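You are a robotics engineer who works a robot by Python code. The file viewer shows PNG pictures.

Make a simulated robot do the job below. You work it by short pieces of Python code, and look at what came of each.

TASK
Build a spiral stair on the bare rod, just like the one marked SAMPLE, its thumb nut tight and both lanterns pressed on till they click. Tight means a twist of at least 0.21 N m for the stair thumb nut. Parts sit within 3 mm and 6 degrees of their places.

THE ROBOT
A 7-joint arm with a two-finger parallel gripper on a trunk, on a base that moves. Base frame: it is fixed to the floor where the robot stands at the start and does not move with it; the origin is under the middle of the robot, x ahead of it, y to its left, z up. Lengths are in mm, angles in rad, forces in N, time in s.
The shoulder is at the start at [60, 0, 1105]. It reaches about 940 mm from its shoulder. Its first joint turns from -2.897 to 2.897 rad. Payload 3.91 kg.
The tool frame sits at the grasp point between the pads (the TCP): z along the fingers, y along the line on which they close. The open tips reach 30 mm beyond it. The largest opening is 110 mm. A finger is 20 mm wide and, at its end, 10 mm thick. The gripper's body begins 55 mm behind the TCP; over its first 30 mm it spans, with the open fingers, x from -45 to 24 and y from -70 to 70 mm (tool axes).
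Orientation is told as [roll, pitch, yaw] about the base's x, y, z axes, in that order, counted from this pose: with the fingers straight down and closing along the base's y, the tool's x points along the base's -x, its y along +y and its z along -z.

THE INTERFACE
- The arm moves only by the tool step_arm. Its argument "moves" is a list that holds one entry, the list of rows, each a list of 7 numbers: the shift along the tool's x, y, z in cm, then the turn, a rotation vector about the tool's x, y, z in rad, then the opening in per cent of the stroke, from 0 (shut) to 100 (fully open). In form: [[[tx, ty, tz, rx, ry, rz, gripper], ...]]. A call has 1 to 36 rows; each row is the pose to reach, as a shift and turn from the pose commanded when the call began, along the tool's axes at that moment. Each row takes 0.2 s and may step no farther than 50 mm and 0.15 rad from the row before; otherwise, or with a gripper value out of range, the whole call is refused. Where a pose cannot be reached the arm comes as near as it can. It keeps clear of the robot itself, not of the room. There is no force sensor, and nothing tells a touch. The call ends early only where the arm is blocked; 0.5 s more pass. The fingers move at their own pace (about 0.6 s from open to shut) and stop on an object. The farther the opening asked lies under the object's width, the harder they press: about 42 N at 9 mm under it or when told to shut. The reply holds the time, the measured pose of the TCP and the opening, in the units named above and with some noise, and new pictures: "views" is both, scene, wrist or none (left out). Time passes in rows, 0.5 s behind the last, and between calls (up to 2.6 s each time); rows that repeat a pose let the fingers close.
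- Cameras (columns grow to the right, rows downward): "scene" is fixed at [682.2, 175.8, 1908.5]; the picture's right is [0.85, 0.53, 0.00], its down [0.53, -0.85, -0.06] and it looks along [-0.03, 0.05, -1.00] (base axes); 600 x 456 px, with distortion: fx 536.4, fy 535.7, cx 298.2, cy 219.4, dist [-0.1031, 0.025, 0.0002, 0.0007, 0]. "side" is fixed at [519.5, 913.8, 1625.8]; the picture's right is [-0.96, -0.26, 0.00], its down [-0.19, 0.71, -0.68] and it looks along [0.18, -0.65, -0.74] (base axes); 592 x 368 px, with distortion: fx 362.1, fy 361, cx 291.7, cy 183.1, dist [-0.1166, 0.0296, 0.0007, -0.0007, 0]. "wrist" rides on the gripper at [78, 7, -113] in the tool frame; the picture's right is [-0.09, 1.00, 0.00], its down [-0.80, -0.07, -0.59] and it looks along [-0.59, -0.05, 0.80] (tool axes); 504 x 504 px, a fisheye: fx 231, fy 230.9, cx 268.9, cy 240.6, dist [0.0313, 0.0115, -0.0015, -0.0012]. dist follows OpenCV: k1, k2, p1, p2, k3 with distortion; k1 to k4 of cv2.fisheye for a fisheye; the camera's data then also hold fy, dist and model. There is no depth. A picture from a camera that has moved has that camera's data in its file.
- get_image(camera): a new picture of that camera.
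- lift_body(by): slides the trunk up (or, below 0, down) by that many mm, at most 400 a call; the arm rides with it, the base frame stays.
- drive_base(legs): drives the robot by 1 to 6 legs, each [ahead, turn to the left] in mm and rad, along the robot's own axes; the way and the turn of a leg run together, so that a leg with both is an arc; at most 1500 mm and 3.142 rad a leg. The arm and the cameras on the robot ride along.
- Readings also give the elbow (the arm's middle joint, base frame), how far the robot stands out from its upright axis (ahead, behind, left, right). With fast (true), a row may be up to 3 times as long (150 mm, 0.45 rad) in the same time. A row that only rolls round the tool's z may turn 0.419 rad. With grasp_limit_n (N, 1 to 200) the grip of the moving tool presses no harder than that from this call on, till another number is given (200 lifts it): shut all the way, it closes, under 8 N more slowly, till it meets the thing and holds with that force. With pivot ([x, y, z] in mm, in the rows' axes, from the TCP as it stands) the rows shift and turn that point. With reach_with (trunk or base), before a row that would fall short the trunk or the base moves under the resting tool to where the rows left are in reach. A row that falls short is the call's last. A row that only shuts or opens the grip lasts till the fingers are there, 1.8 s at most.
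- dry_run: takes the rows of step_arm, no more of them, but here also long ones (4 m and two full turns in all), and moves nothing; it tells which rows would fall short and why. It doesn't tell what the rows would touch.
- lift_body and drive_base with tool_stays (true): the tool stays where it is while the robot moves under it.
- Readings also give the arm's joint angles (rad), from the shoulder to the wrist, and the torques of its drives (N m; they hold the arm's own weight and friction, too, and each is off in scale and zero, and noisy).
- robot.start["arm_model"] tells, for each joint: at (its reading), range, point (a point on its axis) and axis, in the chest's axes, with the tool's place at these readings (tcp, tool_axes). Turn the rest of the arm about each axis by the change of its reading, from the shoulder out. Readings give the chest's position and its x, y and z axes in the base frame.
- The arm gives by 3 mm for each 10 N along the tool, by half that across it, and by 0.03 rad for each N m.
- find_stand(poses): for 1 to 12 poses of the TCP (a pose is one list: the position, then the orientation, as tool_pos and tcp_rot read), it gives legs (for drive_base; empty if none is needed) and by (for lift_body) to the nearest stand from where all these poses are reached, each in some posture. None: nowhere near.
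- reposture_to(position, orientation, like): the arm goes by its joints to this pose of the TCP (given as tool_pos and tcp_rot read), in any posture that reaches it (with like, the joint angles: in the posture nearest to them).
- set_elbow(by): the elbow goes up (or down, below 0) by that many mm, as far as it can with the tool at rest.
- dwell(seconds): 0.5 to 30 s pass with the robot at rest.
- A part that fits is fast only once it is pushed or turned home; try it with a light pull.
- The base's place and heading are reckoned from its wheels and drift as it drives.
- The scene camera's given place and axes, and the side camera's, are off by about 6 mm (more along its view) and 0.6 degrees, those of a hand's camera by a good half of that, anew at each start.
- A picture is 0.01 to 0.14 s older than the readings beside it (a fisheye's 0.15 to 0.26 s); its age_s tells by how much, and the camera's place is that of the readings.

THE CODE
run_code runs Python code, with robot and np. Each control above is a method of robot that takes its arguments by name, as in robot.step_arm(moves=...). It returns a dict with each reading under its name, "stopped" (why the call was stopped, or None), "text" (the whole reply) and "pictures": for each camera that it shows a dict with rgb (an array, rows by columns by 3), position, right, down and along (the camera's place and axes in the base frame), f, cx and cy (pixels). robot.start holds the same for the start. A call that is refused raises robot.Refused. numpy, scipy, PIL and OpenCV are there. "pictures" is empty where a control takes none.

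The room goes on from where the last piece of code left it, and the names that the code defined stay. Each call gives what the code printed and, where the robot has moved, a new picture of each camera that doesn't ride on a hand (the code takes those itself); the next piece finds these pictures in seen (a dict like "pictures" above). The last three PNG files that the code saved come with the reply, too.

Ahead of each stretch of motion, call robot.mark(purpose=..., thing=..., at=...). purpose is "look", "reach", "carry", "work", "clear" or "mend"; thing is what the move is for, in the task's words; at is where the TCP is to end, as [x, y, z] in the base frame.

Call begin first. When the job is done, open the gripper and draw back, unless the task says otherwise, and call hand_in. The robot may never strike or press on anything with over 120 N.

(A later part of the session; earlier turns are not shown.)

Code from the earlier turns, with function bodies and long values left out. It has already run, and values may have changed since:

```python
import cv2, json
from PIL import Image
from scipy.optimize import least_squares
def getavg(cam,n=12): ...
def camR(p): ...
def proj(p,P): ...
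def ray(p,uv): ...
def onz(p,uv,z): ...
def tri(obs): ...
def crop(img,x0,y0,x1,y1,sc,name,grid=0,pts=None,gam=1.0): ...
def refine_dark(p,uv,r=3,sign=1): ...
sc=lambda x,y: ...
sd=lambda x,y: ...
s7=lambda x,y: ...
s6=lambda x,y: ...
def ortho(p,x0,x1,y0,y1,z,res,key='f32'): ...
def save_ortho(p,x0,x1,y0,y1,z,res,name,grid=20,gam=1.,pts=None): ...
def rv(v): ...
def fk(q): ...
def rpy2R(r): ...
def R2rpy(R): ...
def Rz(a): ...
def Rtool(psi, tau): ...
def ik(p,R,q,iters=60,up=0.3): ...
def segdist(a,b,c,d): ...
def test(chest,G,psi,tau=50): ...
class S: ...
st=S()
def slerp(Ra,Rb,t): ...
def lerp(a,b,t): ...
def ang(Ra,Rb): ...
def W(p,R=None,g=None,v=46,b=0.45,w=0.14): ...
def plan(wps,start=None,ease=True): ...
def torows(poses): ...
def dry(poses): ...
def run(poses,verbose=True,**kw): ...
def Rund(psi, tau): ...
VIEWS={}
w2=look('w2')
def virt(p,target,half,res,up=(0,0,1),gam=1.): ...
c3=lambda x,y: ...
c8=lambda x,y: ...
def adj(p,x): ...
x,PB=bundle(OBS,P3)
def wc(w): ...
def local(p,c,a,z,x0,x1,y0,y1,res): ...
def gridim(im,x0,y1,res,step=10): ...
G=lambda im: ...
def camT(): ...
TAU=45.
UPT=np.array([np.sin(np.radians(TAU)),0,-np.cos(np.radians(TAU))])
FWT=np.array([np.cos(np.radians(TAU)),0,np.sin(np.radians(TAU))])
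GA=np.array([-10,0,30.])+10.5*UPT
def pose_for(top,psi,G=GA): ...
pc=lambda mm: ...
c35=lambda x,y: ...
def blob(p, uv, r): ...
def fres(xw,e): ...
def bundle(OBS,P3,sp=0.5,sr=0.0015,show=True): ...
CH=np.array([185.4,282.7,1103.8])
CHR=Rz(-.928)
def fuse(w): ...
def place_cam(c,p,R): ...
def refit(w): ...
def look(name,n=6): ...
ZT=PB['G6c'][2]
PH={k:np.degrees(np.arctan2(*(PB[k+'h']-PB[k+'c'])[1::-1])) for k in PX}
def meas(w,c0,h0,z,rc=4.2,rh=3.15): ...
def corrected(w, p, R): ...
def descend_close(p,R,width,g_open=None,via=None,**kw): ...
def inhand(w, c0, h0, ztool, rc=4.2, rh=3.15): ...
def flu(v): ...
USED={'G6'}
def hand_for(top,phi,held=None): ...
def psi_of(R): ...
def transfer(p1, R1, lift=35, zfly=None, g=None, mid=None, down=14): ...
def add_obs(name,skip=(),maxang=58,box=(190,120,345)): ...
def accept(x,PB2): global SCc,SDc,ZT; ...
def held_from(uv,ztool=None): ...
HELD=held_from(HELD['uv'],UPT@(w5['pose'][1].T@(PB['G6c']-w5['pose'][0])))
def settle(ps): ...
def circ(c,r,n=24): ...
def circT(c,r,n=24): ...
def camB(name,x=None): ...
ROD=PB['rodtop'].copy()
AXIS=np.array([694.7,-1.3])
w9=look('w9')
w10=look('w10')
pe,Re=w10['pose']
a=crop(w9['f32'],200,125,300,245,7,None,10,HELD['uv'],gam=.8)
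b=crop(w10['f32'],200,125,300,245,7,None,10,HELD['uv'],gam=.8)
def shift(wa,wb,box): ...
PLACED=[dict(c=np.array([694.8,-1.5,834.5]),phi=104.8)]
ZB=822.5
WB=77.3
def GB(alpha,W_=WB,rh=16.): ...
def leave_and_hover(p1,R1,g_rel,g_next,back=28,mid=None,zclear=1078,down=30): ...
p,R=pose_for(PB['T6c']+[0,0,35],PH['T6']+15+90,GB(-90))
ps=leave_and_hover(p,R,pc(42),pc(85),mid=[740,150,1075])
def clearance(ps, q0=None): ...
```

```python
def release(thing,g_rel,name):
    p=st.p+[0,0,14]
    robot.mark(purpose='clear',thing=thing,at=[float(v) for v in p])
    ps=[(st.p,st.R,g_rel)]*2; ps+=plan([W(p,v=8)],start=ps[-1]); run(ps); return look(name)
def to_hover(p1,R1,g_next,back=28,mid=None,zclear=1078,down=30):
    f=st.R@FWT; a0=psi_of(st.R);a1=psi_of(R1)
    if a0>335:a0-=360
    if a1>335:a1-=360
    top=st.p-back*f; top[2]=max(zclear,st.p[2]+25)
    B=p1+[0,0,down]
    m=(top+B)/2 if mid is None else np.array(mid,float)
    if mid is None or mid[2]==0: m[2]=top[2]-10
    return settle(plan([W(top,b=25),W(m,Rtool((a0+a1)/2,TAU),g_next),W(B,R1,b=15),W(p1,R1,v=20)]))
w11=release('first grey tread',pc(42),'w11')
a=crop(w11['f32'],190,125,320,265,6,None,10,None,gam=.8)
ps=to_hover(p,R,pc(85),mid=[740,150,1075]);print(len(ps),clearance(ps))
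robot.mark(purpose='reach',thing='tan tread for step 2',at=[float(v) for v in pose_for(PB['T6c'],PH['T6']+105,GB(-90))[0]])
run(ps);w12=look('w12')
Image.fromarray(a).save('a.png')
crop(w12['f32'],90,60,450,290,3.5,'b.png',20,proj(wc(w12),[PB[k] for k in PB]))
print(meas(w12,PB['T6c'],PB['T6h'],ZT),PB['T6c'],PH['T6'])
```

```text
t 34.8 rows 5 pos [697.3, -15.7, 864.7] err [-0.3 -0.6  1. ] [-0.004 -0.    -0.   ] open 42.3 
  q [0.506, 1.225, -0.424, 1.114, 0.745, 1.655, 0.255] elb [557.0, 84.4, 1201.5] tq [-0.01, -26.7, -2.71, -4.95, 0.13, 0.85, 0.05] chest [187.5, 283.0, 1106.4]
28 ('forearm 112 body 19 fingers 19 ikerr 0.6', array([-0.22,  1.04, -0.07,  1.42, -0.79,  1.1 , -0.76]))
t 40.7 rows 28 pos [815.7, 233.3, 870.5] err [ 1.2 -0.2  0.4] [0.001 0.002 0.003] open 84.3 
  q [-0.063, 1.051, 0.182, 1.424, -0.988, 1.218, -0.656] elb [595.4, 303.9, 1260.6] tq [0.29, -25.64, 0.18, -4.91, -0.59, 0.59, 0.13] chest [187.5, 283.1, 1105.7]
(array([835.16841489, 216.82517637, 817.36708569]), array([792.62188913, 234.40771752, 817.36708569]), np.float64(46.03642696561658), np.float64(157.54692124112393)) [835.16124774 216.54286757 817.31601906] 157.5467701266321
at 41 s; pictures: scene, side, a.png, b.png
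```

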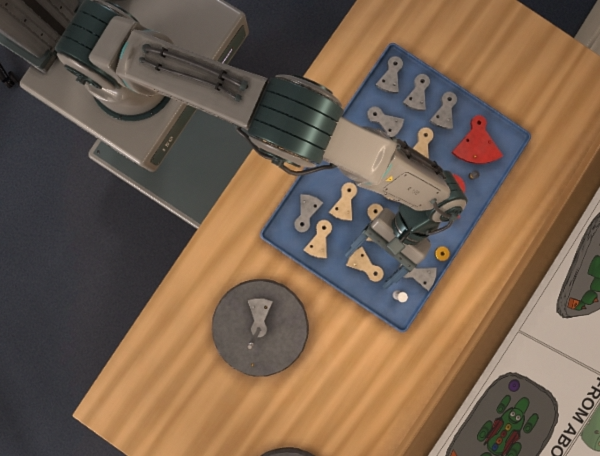

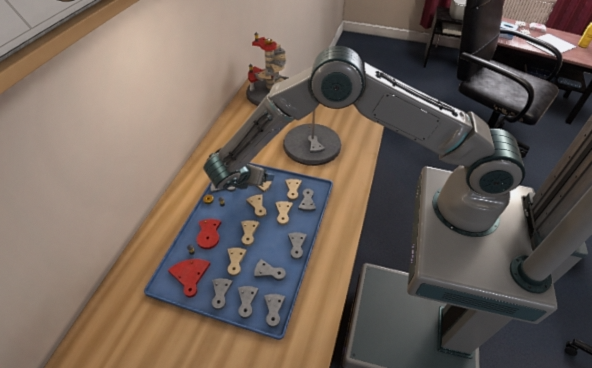

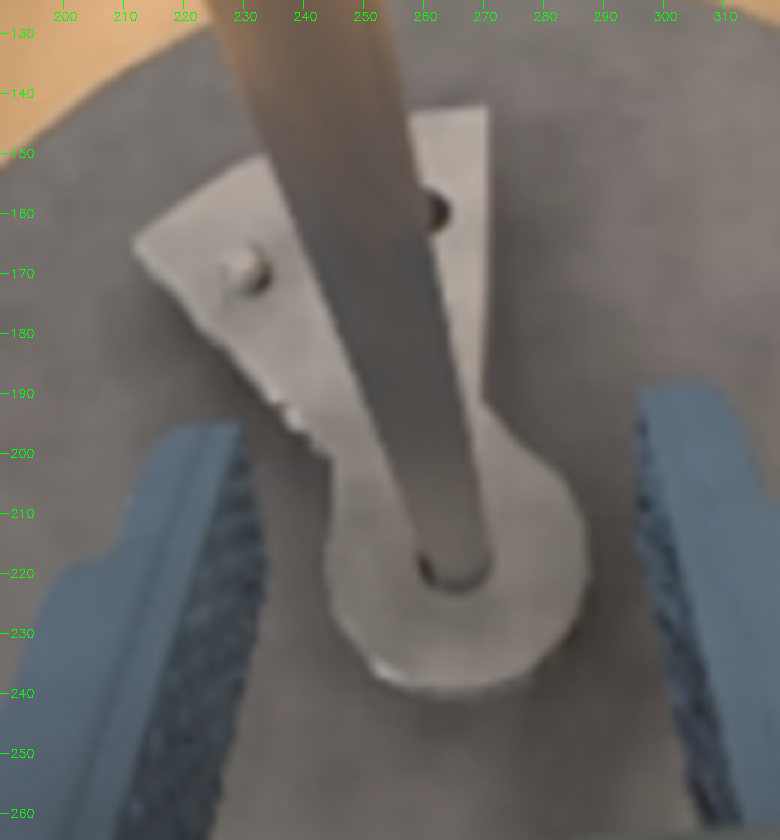

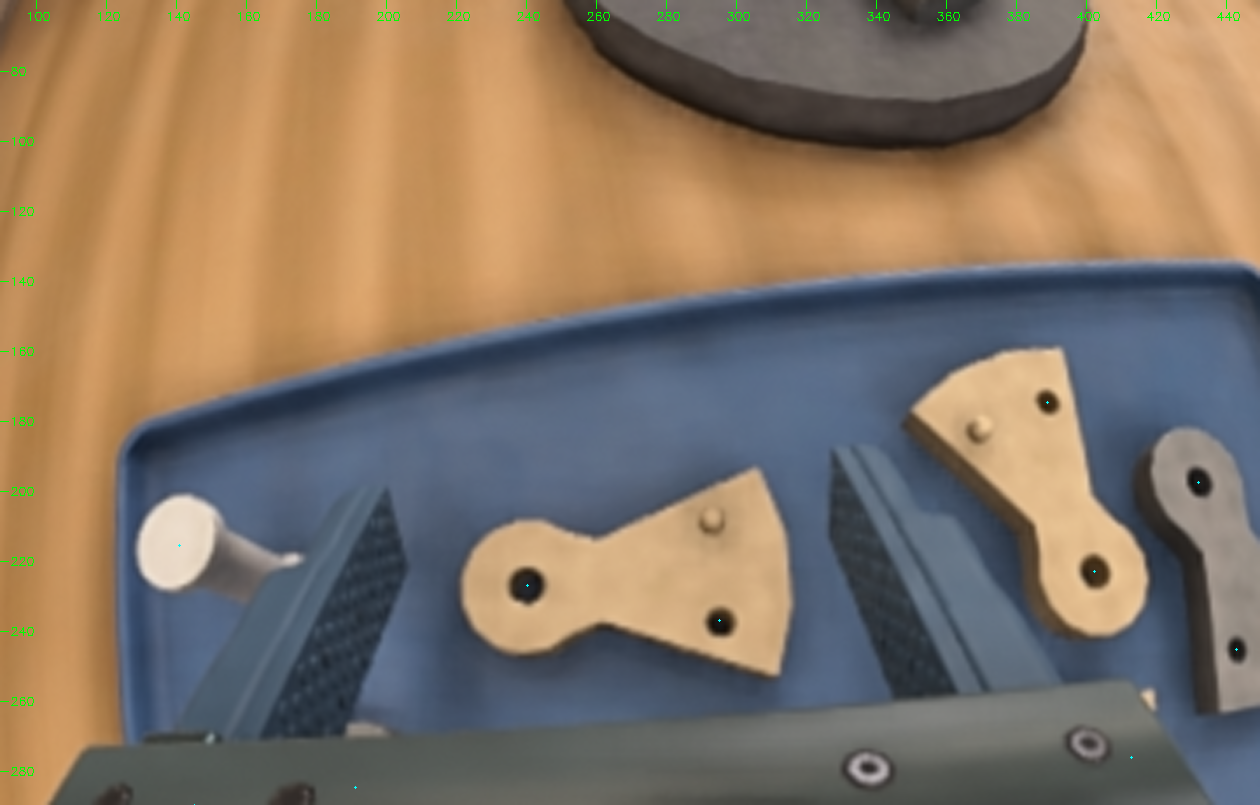

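```python
def grasp(k,w,dpsi,G,width,thing,g_open=None,name=None,dz=0):
    c,h,d,a=meas(w,PB[k+'c'],PB[k+'h'],ZT); print('seen',c.round(2),round(d,2),round(a,2))
    p,R=pose_for(c+[0,0,dz],a+dpsi,G); p,R=corrected(w,p,R); p[2]=pose_for(c+[0,0,dz],a+dpsi,G)[0][2]-0.8
    robot.mark(purpose='reach',thing=thing,at=[float(v) for v in p])
    descend_close(p,R,width,g_open=g_open); USED.add(k)
    w5=look(name or 'g'+k); pe,Re=w5['pose']; c0=Re.T@(c-pe);h0=Re.T@(h-pe)
    ct,ht,uv=inhand(w5,c0,h0,UPT@c0); H=held_from(uv,UPT@c0); H['view']=w5; H['k']=k
    print('expected',flu(c0).round(2),flu(h0).round(2),'held',flu(H['c']).round(2),flu(H['h']).round(2),'corner z',(pe+Re@[-10,0,30])[2]-(ZT-12))
    return H
def hole_view(w,H,gap=3,name='a.png',dh=12):
    u,v=H['uv'][0].round().astype(int)
    pts=np.r_[proj(camT(),circT(H['c'],4.2)),proj(camT(),circT(H['c']-dh*UPT,4.2)),proj(camT(),circT(H['c']-(dh+gap)*UPT,3.1,36))]
    a=crop(w['f32'],u-14,v-13,u+16,v+17,20,None,5,pts,gam=.7)
    b=crop(w['f32'],165,115,365,275,3.75,None,20,np.r_[H['uv'],proj(wc(w),[ROD,[*AXIS,ZB]])],gam=.8)
    Image.fromarray(np.hstack([a,b[:600]])).save(name)
def to_rod(H,phi,thing,level,mid=None,off=(0,0,0),gap=3,lift=35,name=None,go=True):
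    p,R=hand_for(np.array([*AXIS,ROD[2]+12+gap-1.5])+off,phi,H)
    ps=settle(transfer(p,R,lift=lift,mid=mid,down=24));print(len(ps),dry(ps),clearance(ps))
    if not go: return ps
    robot.mark(purpose='carry',thing=thing,at=[float(v) for v in hand_for([*AXIS,ZB+12*level],phi,H)[0]])
    run(ps);w=look(name or 'r'+H['k']);print(w['devs'][:3].mean(0).round(4))
    pe,Re=w['pose'];print('hub at',(pe+Re@H['c']).round(2),'peg hole shift',(blob(w,H['uv'][1],4.2)[0]-H['uv'][1]).round(2))
    hole_view(w,H,(pe+Re@H['c'])[2]-12-ROD[2]);return w
print(add_obs('w12'))
HELD=grasp('T6',w12,105,GB(-90),WB,'tan tread for step 2',g_open=pc(84))
crop(HELD['view']['f32'],170,150,360,275,6,'b.png',10,HELD['uv'],gam=.8)
ps=to_rod(HELD,134.8,'tan tread for step 2',2,mid=[770,130,0],go=False)
```

```text
4
seen [835.17 216.83 817.37] 46.04 157.55
t 42.4 rows 6 pos [813.2, 234.1, 834.6] err [-1.2  0.1  0.2] [0.001 0.002 0.001] open 75.8 
  q [-0.075, 1.121, 0.166, 1.395, -1.0, 1.187, -0.623] elb [600.3, 311.7, 1239.4] tq [0.14, -25.71, 0.5, -4.58, -0.5, 0.6, 0.09] chest [187.5, 283.1, 1105.7]
plane from scale -16.31 from arm -17.24
expected [ 14.16  23.5  -17.24] [  2.21 -20.96 -17.34] held [ 14.32  22.55 -16.77] [  2.33 -21.81 -16.77] corner z 1.0047056177469358
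13 every row is in reach ('forearm 237 body 86 fingers 11 ikerr 0.0', array([ 0.18,  0.56, -0.08,  1.71, -0.76,  1.23, -0.92]))
at 42 s; pictures: scene, side, b.png
```

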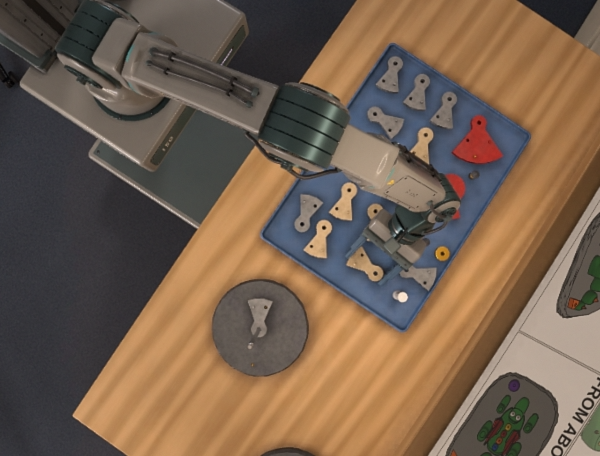

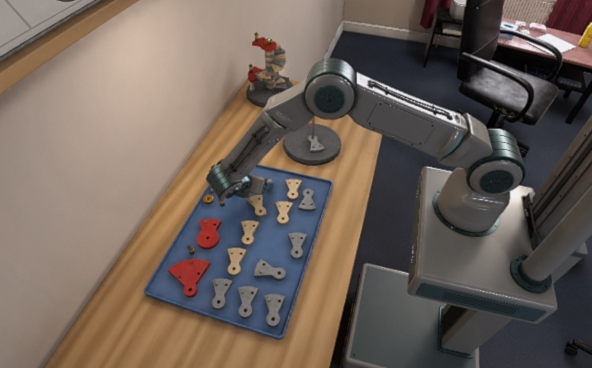

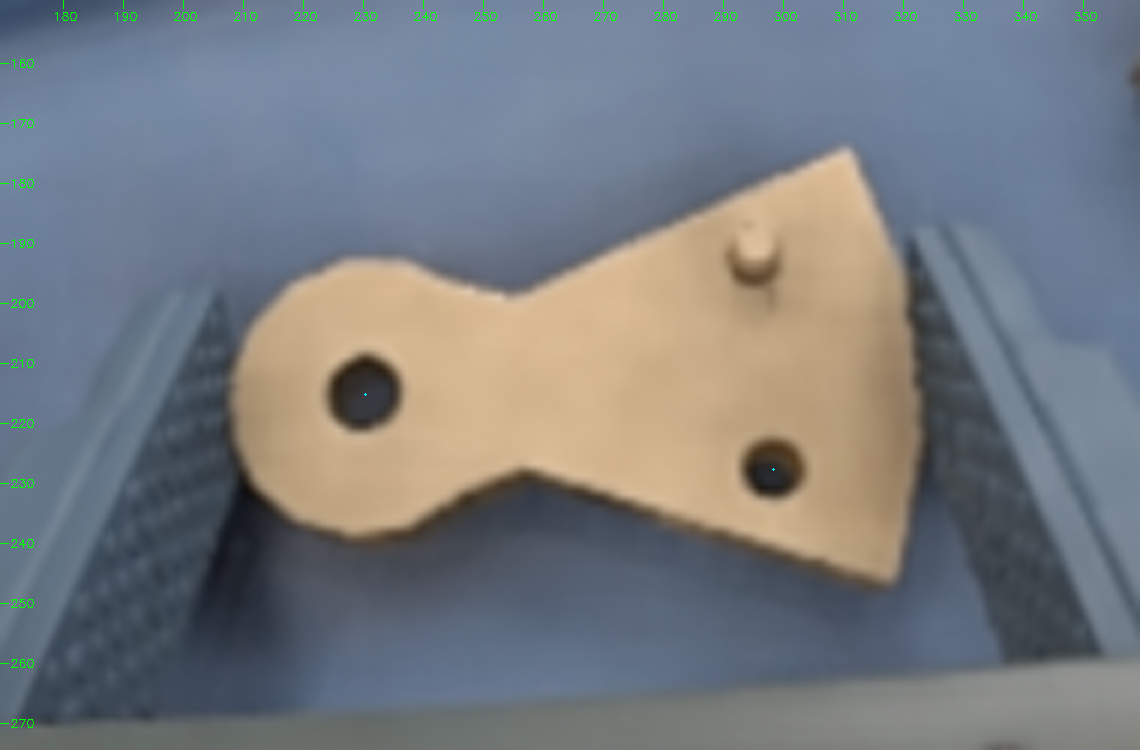

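```python
DH=45.9
HELD.update(held_from(HELD['uv'],-17.24))
w=to_rod(HELD,134.8,'tan tread for step 2',2,mid=[770,130,0])
```

```text
plane from scale -16.63 from arm -17.24
13 every row is in reach ('forearm 237 body 86 fingers 11 ikerr 0.0', array([ 0.18,  0.56, -0.08,  1.71, -0.76,  1.23, -0.92]))
t 45.5 rows 13 pos [681.7, 23.6, 1067.4] err [-0.7  1.2  2.8] [-0.003 -0.003  0.   ] open 75.8 
  q [0.293, 0.557, 0.072, 1.712, -0.833, 1.274, -0.866] elb [465.6, 210.9, 1409.4] tq [0.72, -19.39, -0.51, -6.43, -0.8, 0.46, 0.06] chest [185.8, 282.9, 1104.9]
[-0.8885  0.4787  1.9645 -0.0014 -0.003   0.0009]
hub at [ 694.06   -0.94 1049.24] peg hole shift [-0.23  0.16]
at 45 s; pictures: scene, side, a.png
```

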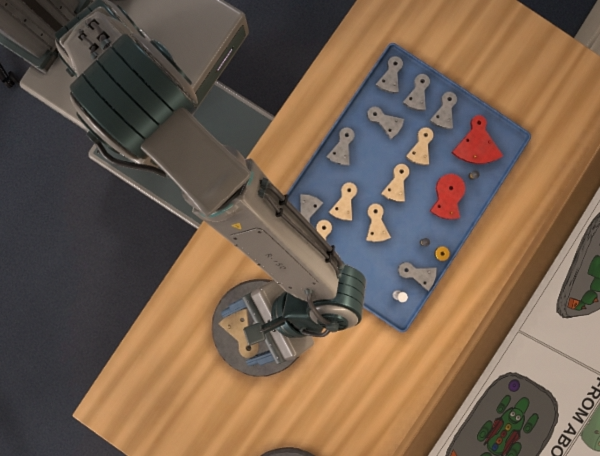

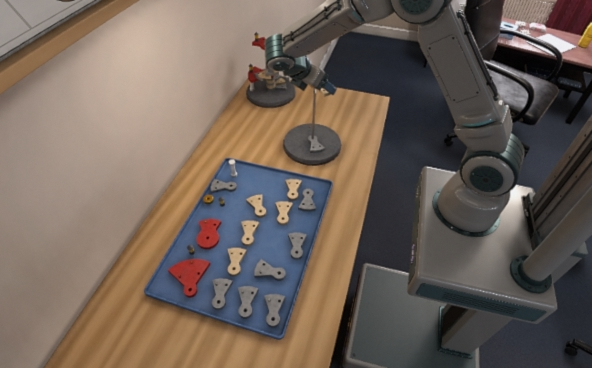

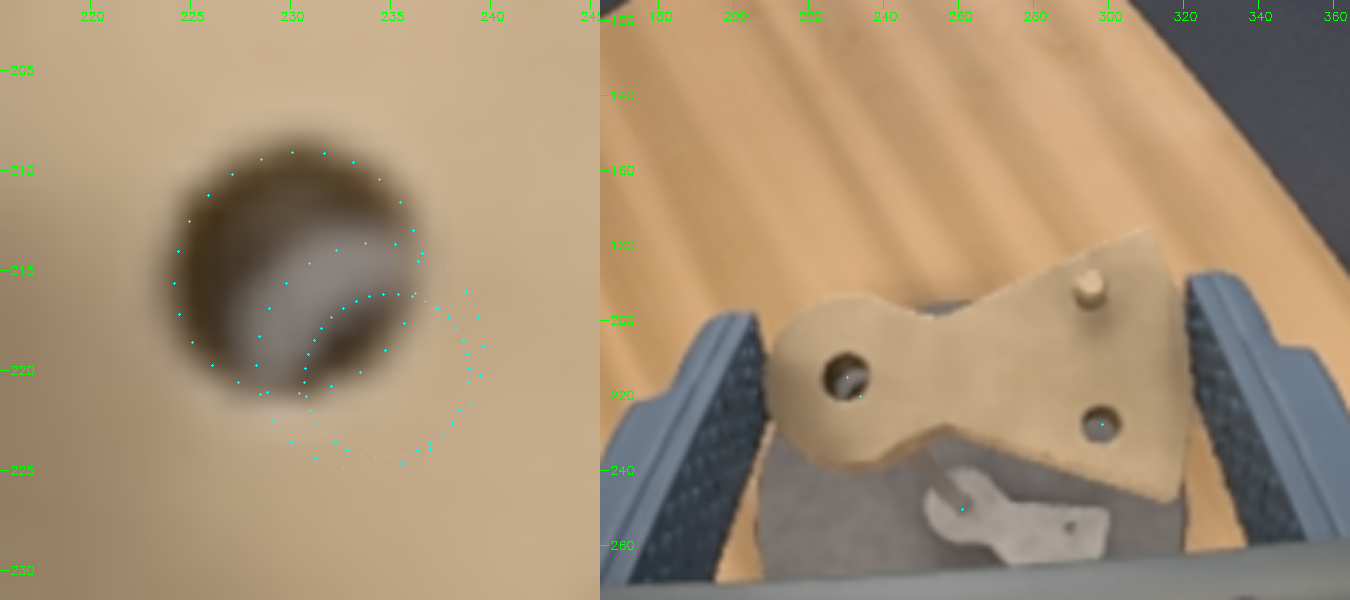

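```python
def down_rod(H,phi,level,df=0,dl=0,gap=7,name=None,xy=None):
    d=df*(st.R@FWT)+dl*(st.R@[0,-1,0]); A=st.p+d
    xy=AXIS if xy is None else xy
    p,R=hand_for([xy[0],xy[1],ZB+12*level+gap-1.8],phi,H)
    ws=[W(A+[0,0,-1.5],v=3,b=.3)] if np.linalg.norm(d)>.45 else []
    if A[2]-p[2]>40: ws+=[W(A+[0,0,-12],v=7,b=.2),W(A+[0,0,-30],v=16,b=.2),W(p,R,v=28)]
    else: ws+=[W(A+[0,0,-10],v=6,b=.2),W(p,R,v=8)]
    ps=settle(plan(ws));print(len(ps),clearance(ps))
    run(ps);w=look(name or 'd'+H['k']);print(w['devs'][:3].mean(0).round(4))
    pe,Re=w['pose'];print('hub at',(pe+Re@H['c']).round(2),'hole at',(pe+Re@H['h']).round(2))
    return w
w=down_rod(HELD,134.8,2,xy=AXIS+[.4,-.2])
pr=PLACED[-1];prev=lambda pr,a,r=45.9:pr['c']+r*np.array([np.cos(np.radians(pr['phi']+a)),np.sin(np.radians(pr['phi']+a)),0])
pts=np.r_[HELD['uv'],proj(wc(w),np.r_[circ(prev(pr,0),3.15),circ(prev(pr,30)+[0,0,4],2,12)])]
crop(w['f32'],190,150,340,275,8,'a.png',10,pts,gam=.8)
```

```text
11 ('forearm 160 body 20 fingers 11 ikerr 0.0', array([ 0.22,  0.93, -0.03,  1.72, -0.91,  0.99, -0.59]))
t 47.9 rows 11 pos [681.3, 23.3, 868.2] err [-1.5  1.1 -0.4] [-0.003 -0.003  0.   ] open 76.1 
  q [0.269, 0.925, 0.04, 1.721, -0.969, 1.03, -0.552] elb [559.5, 191.3, 1305.6] tq [0.33, -22.73, -0.44, -4.73, -0.65, 0.37, 0.09] chest [185.7, 282.8, 1104.9]
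[-0.8655  0.5541 -0.3224 -0.0021 -0.0022  0.001 ]
hub at [694.48  -1.09 851.54] hole at [662.05  31.53 851.43]
at 48 s; pictures: scene, side, a.png
```

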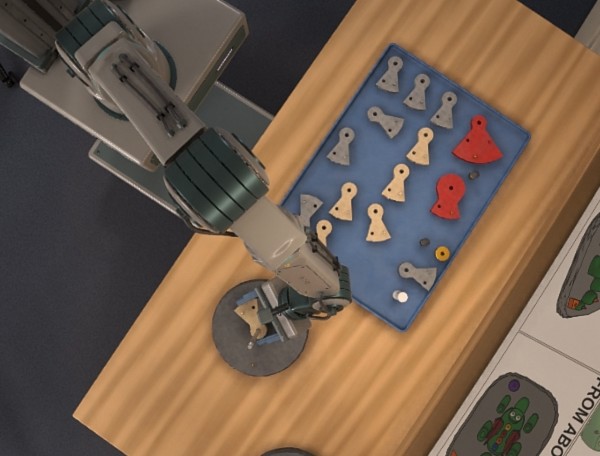

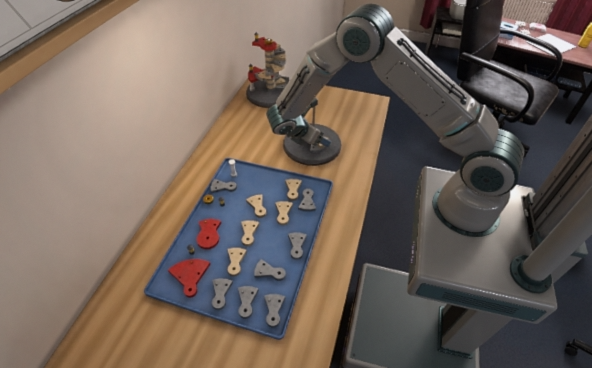

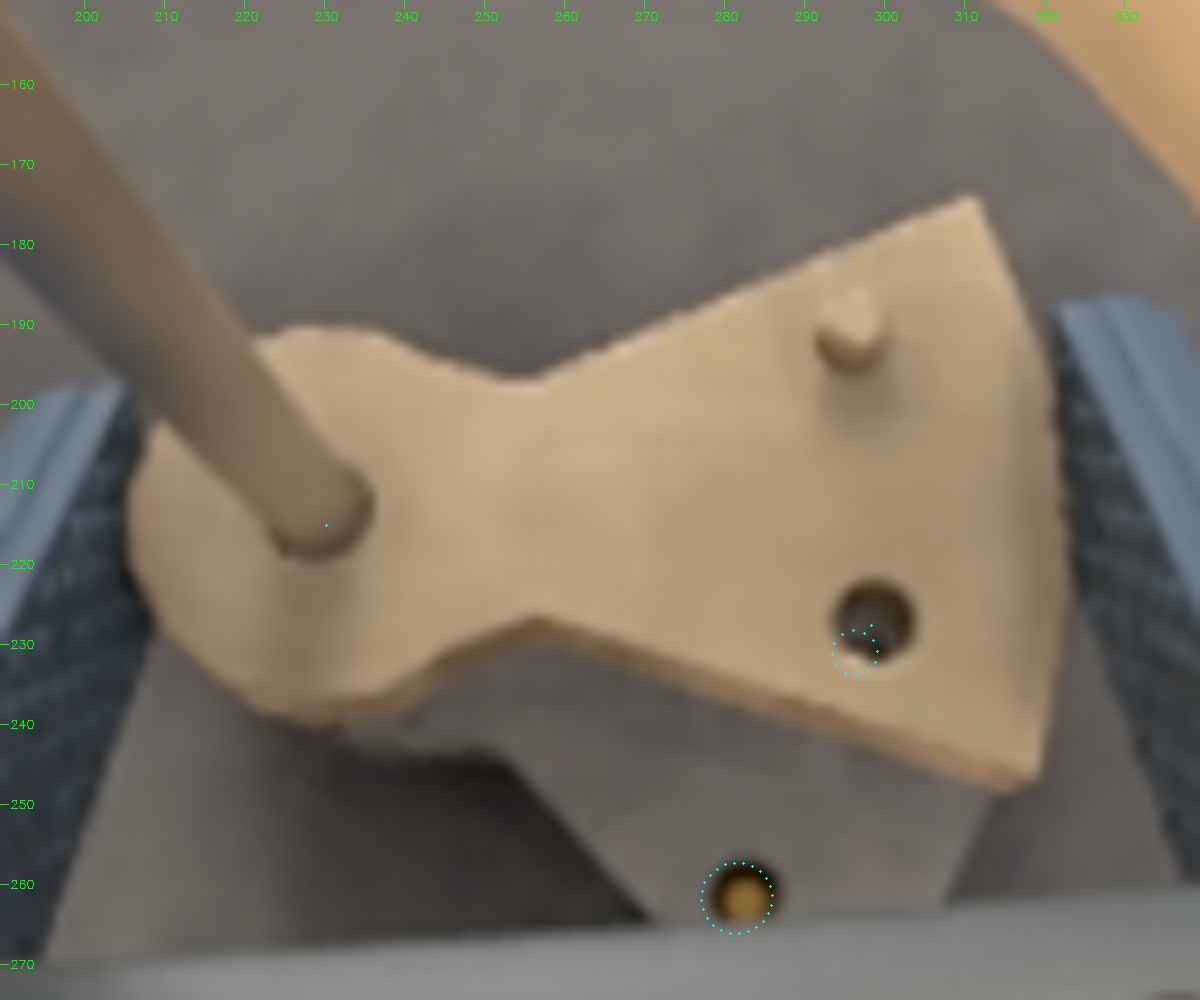

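```python
from scipy.ndimage import map_coordinates,gaussian_filter1d
def frame_of(H):
    ex=(H['h']-H['c']);ex/=np.linalg.norm(ex);ez=H.get('n',UPT);ey=np.cross(ez,ex);return H['c'],np.stack([ex,ey,ez],1)
def localT(w,o,F,x0,x1,y0,y1,res):
    xs=np.arange(x0,x1,res);ys=np.arange(y1,y0,-res);X,Y=np.meshgrid(xs,ys)
    P=np.stack([X.ravel(),Y.ravel(),np.zeros(X.size)],1)@F.T+o
    uv=proj(camT(),P).astype(np.float32); return cv2.remap(w['f32'],uv[:,0].reshape(X.shape),uv[:,1].reshape(X.shape),cv2.INTER_CUBIC)
o,F=frame_of(HELD)
im=localT(HELD['view'],o,F,-25,75,-25,50,.08)
Image.fromarray(gridim(im,-25,50,.08,5)).save('a.png')
im=localT(w,o,F,-25,75,-25,50,.08)
Image.fromarray(gridim(im,-25,50,.08,5)).save('b.png')
```

```text
at 48 s; pictures: a.png, b.png
```

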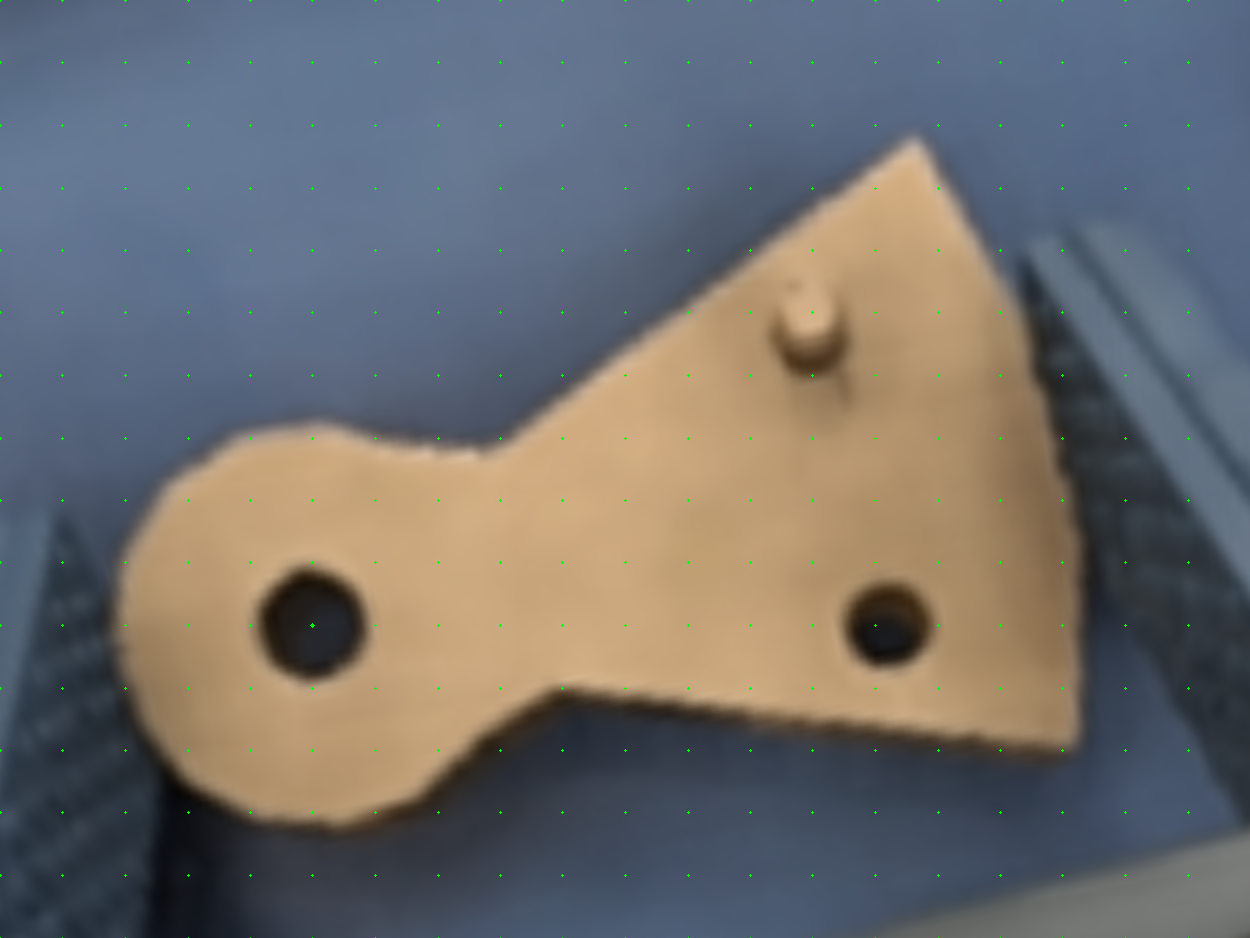

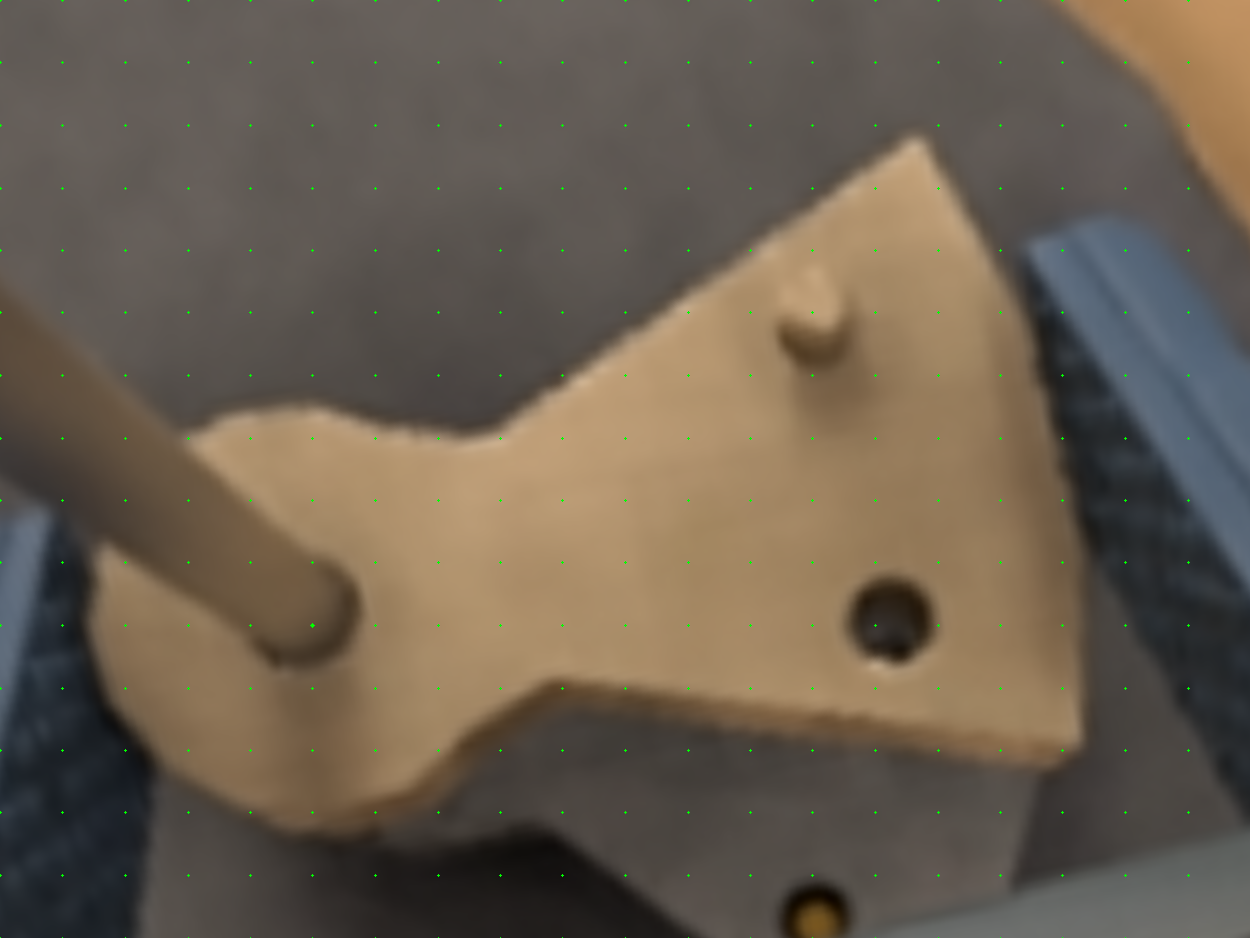

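```python
OUT=np.array([(61.45,-9.6),(61.8,7.6),(57.0,24.4),(48.4,39.4),(14.2,13.8),(5.4,15.0),(1.0,16.2),(-6.2,15.0),(-11.8,10.8),(-15.4,4.8),(-15.8,-2.0),(-14.2,-8.0),(-10.6,-12.8),(-4.6,-15.4),(2.6,-16.1),(8.6,-13.6),(13.4,-9.0),(19.8,-5.0)])
def samples(OUT,holes,step=1.5):
    P=[];N=[]
    for a,b in zip(OUT,np.roll(OUT,-1,0)):
        L=np.linalg.norm(b-a);n=max(1,int((L-2)/step));t=(b-a)/L
        for s in (np.linspace(1.2,L-1.2,n) if n>1 else [L/2]): P.append(a+t*s);N.append([t[1],-t[0]])
    for (cx,cy,r) in holes:
        for a in np.linspace(0,2*np.pi,16,endpoint=False): P.append([cx+r*np.cos(a),cy+r*np.sin(a)]);N.append([-np.cos(a),-np.sin(a)])
    return np.c_[P,np.zeros(len(P))],np.c_[N,np.zeros(len(N))]
def edge_offsets(w,cam,P,N,rng=2.0):
    s=np.arange(-rng-.6,rng+.61,.1);Q=(P[:,None]+N[:,None]*s[None,:,None]).reshape(-1,3);uv=proj(cam,Q)
    if 'spl' not in w:
        from scipy.ndimage import spline_filter
        w['spl']=[spline_filter(w['f32'][...,i].astype(float),3) for i in range(3)]
    I=np.stack([map_coordinates(w['spl'][i],[uv[:,1],uv[:,0]],order=3,prefilter=False) for i in range(3)],1).reshape(len(P),len(s),3)
    G=np.linalg.norm(gaussian_filter1d(I,2,axis=1,order=1),axis=2)*10; G[:,:6]=0;G[:,-6:]=0
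    off=[];stg=[]
    for g in G:
        pk=[i for i in range(7,len(s)-7) if g[i]>=g[i-1] and g[i]>g[i+1] and g[i]>.45*g.max()]
        if not pk: off.append(0);stg.append(0);continue
        i=pk[0];dd=(g[i-1]-g[i+1])/(2*(g[i-1]-2*g[i]+g[i+1]));off.append(s[i]+dd*.1);stg.append(g[i])
    return np.array(off),np.array(stg)
def occl(w,cam,P,rod,opening):
    # rays hidden by the rod or the gripper (all in the tool frame)
    c=cam['position'];d=P-c;L=np.linalg.norm(d,axis=1);d=d/L[:,None];m=np.zeros(len(P),bool)
    for t in np.arange(0.5,150,1.0):
        Q=P-d*t;ay=np.abs(Q[:,1])-opening/2
        m|=(np.abs(Q[:,0])<11)&(Q[:,2]<31)&(ay>0.3)&(ay<np.where(Q[:,2]>5,12.5,19))
        m|=(Q[:,0]<26.5)&(Q[:,2]<-54)&(Q[:,2]>-100)
        if rod is not None:
            e=Q-rod[0];h=e@rod[1];m|=(h<0)&(np.linalg.norm(e-h[:,None]*rod[1],axis=1)<5.0)
    return m
def fitpose(w,o,F,model,rod=False,free=(0,1,2,3,4,5),sig=(3,3,3,.08,.08,.08),hide=None,name=None,rngs=(3,2,1.2,.8),minstg=8):
    cam=camT();P0,N0=model;x=np.zeros(6);pe,Re=w['pose'];rd=(Re.T@(np.array([*AXIS,ROD[2]])-pe),Re.T@[0,0,1.]) if rod else None
    tf=lambda x:(o+F@x[:3],F@rv(x[3:]))
    free=list(free);sig=np.array(sig,float)
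    for rng in rngs:
        oo,FF=tf(x);P=P0@FF.T+oo;N=N0@FF.T
        off,stg=edge_offsets(w,cam,P,N,rng);ok=(stg>minstg)&~occl(w,cam,P,rd,w['rd']['opening']+2.6)
        if hide is not None: ok&=~hide(P)
        U=proj(cam,(P+N*off[:,None])[ok]);T_=np.cross(FF[:,2],N[ok]);tn=proj(cam,P[ok]+T_*.2)-proj(cam,P[ok]);nn=np.stack([tn[:,1],-tn[:,0]],1);nn/=np.linalg.norm(nn,axis=1)[:,None]
        def res(y):
            z=x.copy();z[free]=y;oo,FF=tf(z);return np.r_[((proj(cam,P0[ok]@FF.T+oo)-U)*nn).sum(1)/.2,y/sig[free]]
        s=least_squares(res,x[free],loss='cauchy',f_scale=1.5);x[free]=s.x
    e=s.fun[:ok.sum()]*.2;oo,FF=tf(x);sd_=np.sqrt(np.diag(np.linalg.pinv(s.jac.T@s.jac)))
    print('fit n',ok.sum(),'med',np.median(np.abs(e)).round(2),'d',x[:3].round(2),'deg',np.degrees(x[3:]).round(2),'sd',(sd_*np.array([1,1,1,57,57,57])[free]).round(2))
    if name: crop(w['f32'],170,115,360,275,6,name,10,proj(cam,P0[ok]@FF.T+oo),gam=.8)
    return oo,FF
MT=samples(OUT,[(0,0,4.25),(45.9,0,3.3)])
o,F=frame_of(HELD)
off,stg=edge_offsets(HELD['view'],camT(),MT[0]@F.T+o,MT[1]@F.T,1.0);print(off.round(1))
MT=(MT[0]+MT[1]*np.clip(gaussian_filter1d(off,1.5),-.4,.4)[:,None],MT[1])
fitpose(HELD['view'],o,F,MT)
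fitpose(VIEWS['rT6'],o,F,MT)
o2,F2=fitpose(w,o,F,MT,rod=True,name='a.png')
H1=held_from(np.array([[264.37220764,212.97440084],[259.01752981,152.92235184]]),-18.0)
for n in('w5','w6','w8','w9','w10'): fitpose(VIEWS[n],*frame_of(H1),MT,rod=n in('w8','w9','w10'))
```

```text
[-0.2 -0.3 -0.4 -0.2 -0.4 -0.5 -0.3 -0.4 -0.3 -0.3 -0.7 -0.3 -0.6 -0.7 -0.5 -0.4 -0.2 -0.6 -0.4 -0.1  0.3  0.6 -0.3 -0.2 -0.  -0.2 -0.1 -0.3 -0.2 -0.2 -0.2
 -0.2 -0.2 -0.2 -0.2  0.   0.   0.   0.1  0.  -0.1 -0.2 -0.2 -0.2 -0.1  0.   0.1  0.   0.   0.   0.  -0.  -0.  -0.1 -0.1 -0.1 -0.   0.1 -0.3 -0.3 -0.3 -0.1
  0.1  0.2  0.2 -0.1 -0.2  0.2  0.1  0.1  0.2 -0.1  0.   0.1 -0.  -0.5 -0.5 -0.6 -0.3 -0.3 -0.1 -0.  -0.1 -0.2 -0.2 -0.3  0.  -0.1 -0.1 -0.   0.  -0.3 -0.3
 -0.2 -0.   0.1  0.1  0.2  0.   0.2 -0.   0.   0.2  0.1  0.3  0.3  0.2  0.1  0.   0.3  0.2  0.3  0.4  0.1  0.3  0.2  0.2  0.3  0.3 -0.  -0.  -0.1 -0.1 -0.2
 -0.2 -0.1 -0.2  0.   0.1 -0.2 -0.1 -0.2 -0.1 -0.1 -0.1 -0.3 -0.2 -0.1 -0.2 -0.  -0.   0.   0.1 -0.1 -0.   0.1 -0.1  0.  -0.  -0.1 -0.1]
fit n 151 med 0.09 d [0.01 0.   0.  ] deg [0.13 0.18 0.02] sd [0.04 0.04 0.14 0.27 0.29 0.07]
fit n 142 med 0.27 d [-0.07  0.3  -0.42] deg [-2.34 -0.53 -0.45] sd [0.05 0.06 0.18 0.34 0.37 0.11]
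fit n 129 med 0.11 d [0.27 0.23 4.26] deg [-1.61  3.86  0.03] sd [0.06 0.06 0.22 0.26 0.33 0.07]
plane from scale -18.45 from arm -18.0
fit n 151 med 0.14 d [ 0.4   0.1  -1.47] deg [-0.89 -0.87  0.01] sd [0.09 0.04 0.37 0.23 0.27 0.06]
fit n 140 med 0.2 d [ 0.9   0.21 -3.07] deg [-0.51 -1.34 -0.03] sd [0.14 0.05 0.44 0.27 0.28 0.08]
fit n 130 med 0.24 d [ 0.76  0.33 -2.87] deg [-0.72 -1.34 -0.14] sd [0.13 0.08 0.51 0.28 0.39 0.1 ]
fit n 102 med 0.18 d [-1.1  -0.11  0.86] deg [-0.79 -0.23  0.59] sd [0.12 0.06 0.43 0.28 0.32 0.09]
fit n 102 med 0.17 d [-0.03  0.09 -1.21] deg [-0.53 -0.7   0.32] sd [0.11 0.05 0.36 0.28 0.28 0.08]
at 48 s; pictures: a.png
```

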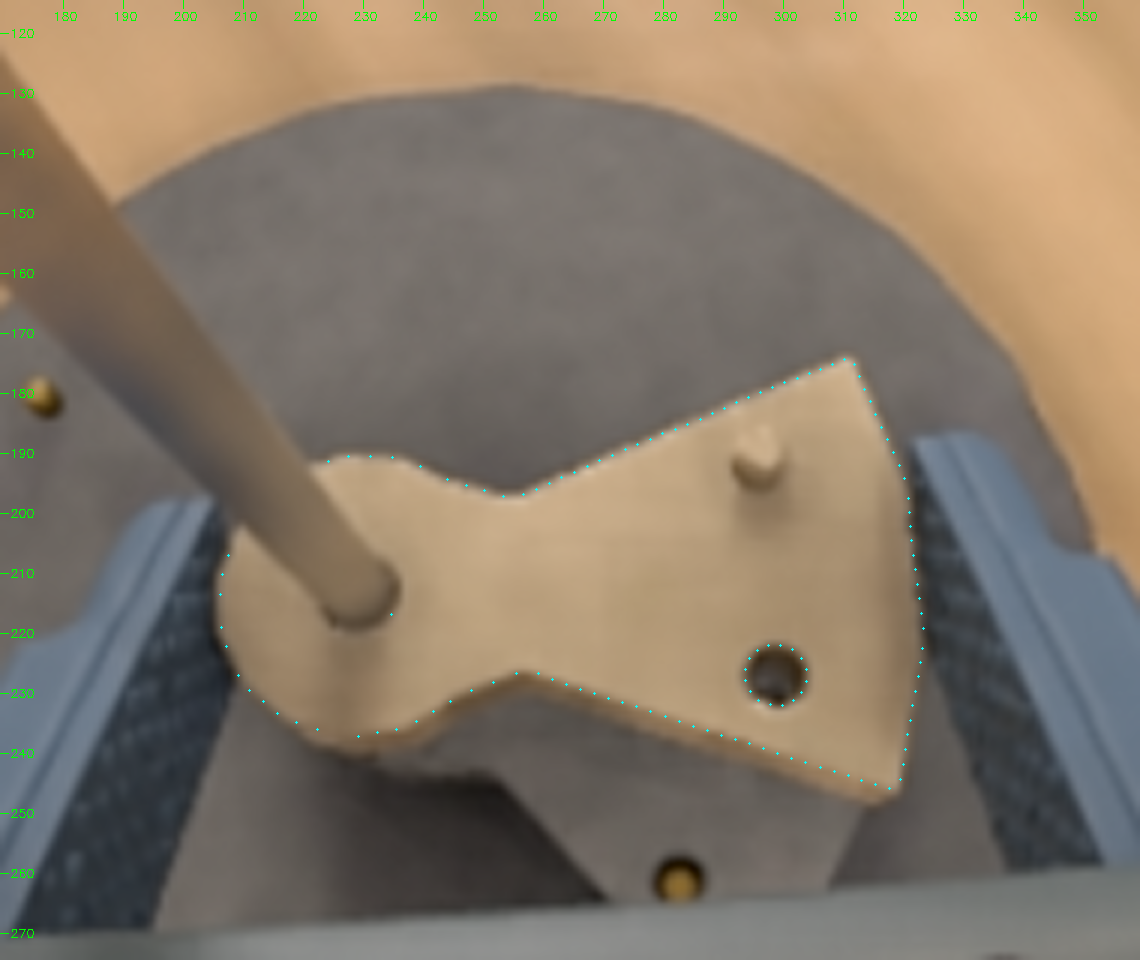

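```python
def rodfit(w,z0,z1,show=None):
    # silhouette of the rod between world heights z0..z1; returns xy at mid height and the radius, in this view's own frame
    c=wc(w);xy=AXIS.copy();r_=3.2;zs=np.linspace(z0,z1,40)
    for it,rng in enumerate((2.0,1.0,.6)):
        d=xy-c['position'][:2];L=np.linalg.norm(d);d=d/L;n=np.array([-d[1],d[0],0]);res=[]
        for s in(1,-1):
            P=np.c_[np.tile(xy,(40,1)),zs]+s*r_*n;off,stg=edge_offsets(w,c,P,np.tile(s*n,(40,1)),rng);ok=stg>4
            res.append((np.median(off[ok]),np.polyfit(zs[ok]-zs.mean(),off[ok],1)[0]))
        xy=xy+n[:2]*(res[0][0]-res[1][0])/2; r_+=(res[0][0]+res[1][0])/2
    return xy,r_,L,res
print(rodfit(w9,860,960),rodfit(w,870,960),rodfit(w11,860,960),sep='\n')
c=wc(w);pe,Re=w['pose']
uv,e=blob(w,(282.3,261.2),4.2);print(uv,e)
hp=onz(c,(282.3,261.4),834.5)[0];print('prev hole',hp,prev(pr,0),np.linalg.norm(hp[:2]-AXIS))
hb=pe+Re@(o2+F2@[45.9,0,-12]);hub=pe+Re@(o2+F2@[0,0,-6]);print('held hole bottom',hb,'hub',hub,'peg nominal',prev(pr,30))
pts=np.r_[proj(c,circ(prev(pr,30)+[0,0,4.5],1.8,16)),proj(camT(),(circ([45.9,0,-12],3.3)@F2.T+o2))]
a=crop(w['f32'],286,216,312,242,24,None,5,pts,gam=.6);b=crop(w['f32'],270,246,296,272,24,None,5,proj(c,circ(prev(pr,0),3.3)),gam=.6)
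Image.fromarray(np.hstack([a,b])).save('a.png')
crop(w2['f32'],232,205,260,240,24,'b.png',5)
```

```text
(array([694.94274746,  -1.18058948]), np.float64(3.903907010877627), np.float64(42.01596182344594), [(np.float64(2.998127967746662e-05), np.float64(-0.0004229161886457521)), (np.float64(-1.8623240520240987e-06), np.float64(-6.349684211047569e-05))])
(array([694.26128056,  -1.36444308]), np.float64(3.859761576310952), np.float64(52.69031762405476), [(np.float64(-0.0005470356282713258), np.float64(0.00011981655680189064)), (np.float64(0.01642001073889485), np.float64(0.001194954074430074))])
(array([694.55224499,  -1.3698089 ]), np.float64(3.988757344346439), np.float64(41.85556565425283), [(np.float64(-6.661007959128578e-06), np.float64(-0.0008339013838207764)), (np.float64(0.0029027855401959654), np.float64(0.0005181688912628411))])
[282.69584783 261.54484304] [8.62843831 9.01916885]
prev hole [682.49724957  42.97908256 834.5       ] [683.07503971  42.87719354 834.5       ] 45.929775425184616
held hole bottom [662.67463837  31.07883664 840.63734041] hub [694.53320381  -1.22658349 849.81348546] peg nominal [662.45728976  31.06929681 834.5       ]
at 48 s; pictures: a.png, b.png
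```

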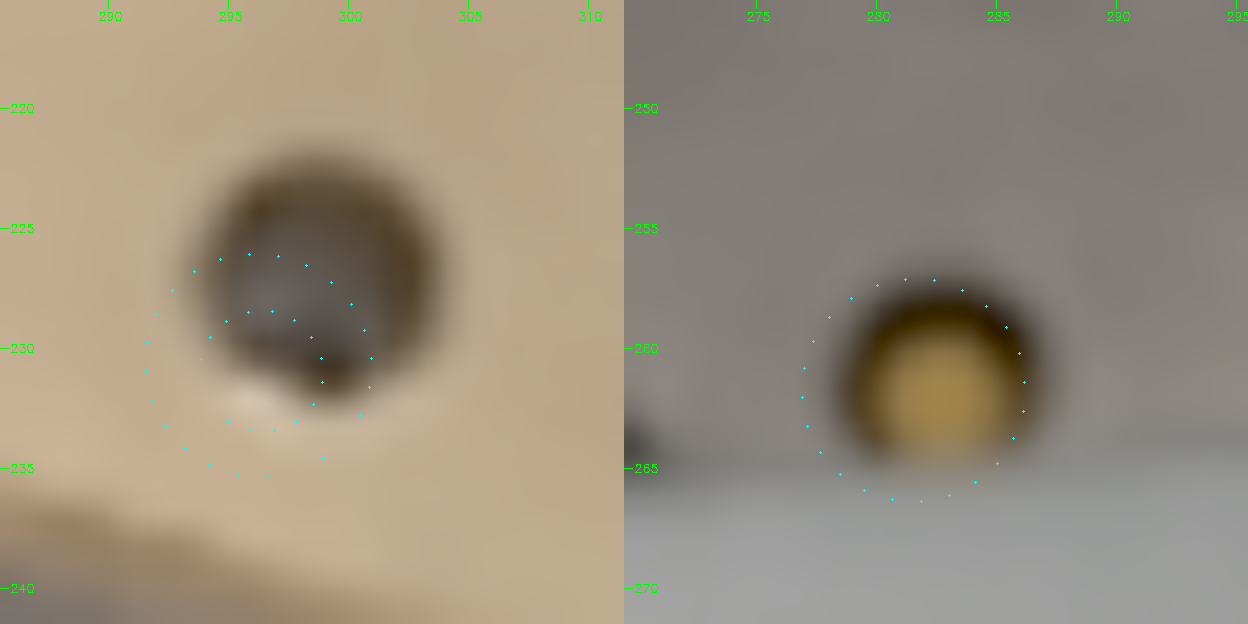

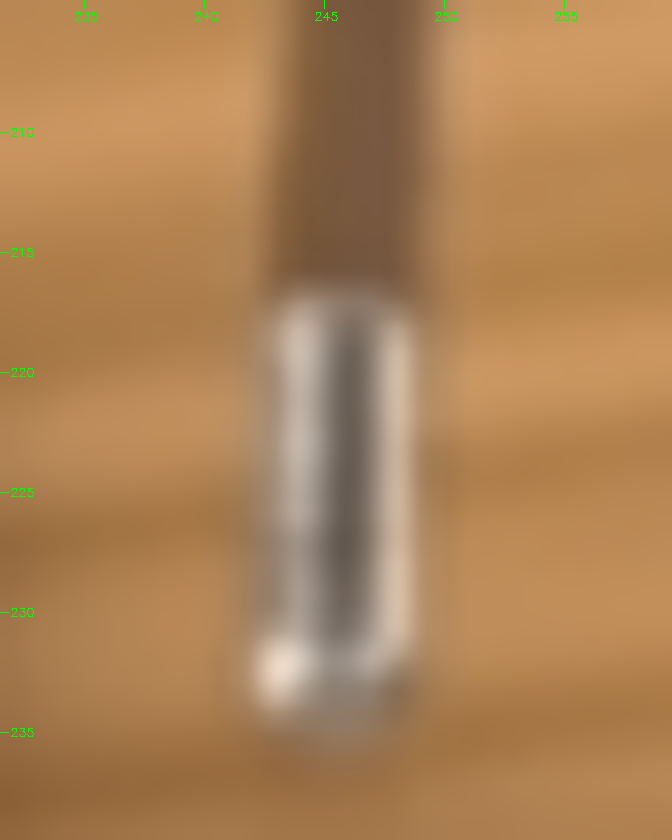

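```python
def about_rod(deg,dz,dxy=(0,0)):
    c=np.array([*AXIS,0]);return Rz(deg)@(st.p-c)+c+[dxy[0],dxy[1],dz],Rz(deg)@st.R
def seat(deg,dz,name,dxy=(0,0)):
    q0=np.array(st.last['joint torques']);p,R=about_rod(deg,dz,dxy);p1,R1=about_rod(deg,-1.,dxy)
    ws=([W(p1,R1,v=2,b=.3)] if abs(deg)>.3 or np.hypot(*dxy)>.3 else [])+[W(p,R,v=3.5)]
    run(settle(plan(ws)));w=look(name);print(w['devs'][:3].mean(0).round(4))
    print('force',force(q0).round(1));return w
def force(q0,r=None):
    r=r or st.last;pp,RR,P,A=fk(np.array(r['joint angles']));g=pp+RR@GA;J=np.cross(A,g-P)
    sg=np.array([.35,.5,.35,.25,.12,.08,.05]);dt=np.array(r['joint torques'])-q0
    return CHR@np.linalg.lstsq(J/sg[:,None],-dt/sg,rcond=None)[0]
ws=seat(.5,-6.3,'sT6')
o3,F3=fitpose(ws,o,F,MT,rod=True)
pe,Re=ws['pose'];print(pe+Re@o3,pe+Re@(o3+F3@[45.9,0,0]),pe+Re@(o3+F3@[61,0,0]))
crop(ws['f32'],190,150,340,275,8,'a.png',10,HELD['uv'],gam=.8)
```

```text
t 48.9 rows 5 pos [681.2, 22.6, 865.3] err [-1.4  0.5  3. ] [-0.003  0.001  0.   ] open 76.1 
  q [0.267, 0.932, 0.038, 1.723, -0.977, 1.023, -0.55] elb [560.6, 191.3, 1301.0] tq [0.52, -19.96, 0.16, -3.95, -0.07, -0.14, 0.15] chest [185.5, 283.0, 1104.9]
[-1.2471  0.3102  2.4331 -0.0027  0.0012  0.0006]
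force [ 0. -0.  0.]
fit n 132 med 0.13 d [0.35 0.19 4.47] deg [-1.26  4.37  0.08] sd [0.06 0.06 0.24 0.28 0.38 0.07]
[693.75640342  -1.19587287 851.81239184] [661.19125485  30.95737662 848.27832254] [650.47810139  41.53502515 847.11569843]
at 49 s; pictures: scene, side, a.png
```

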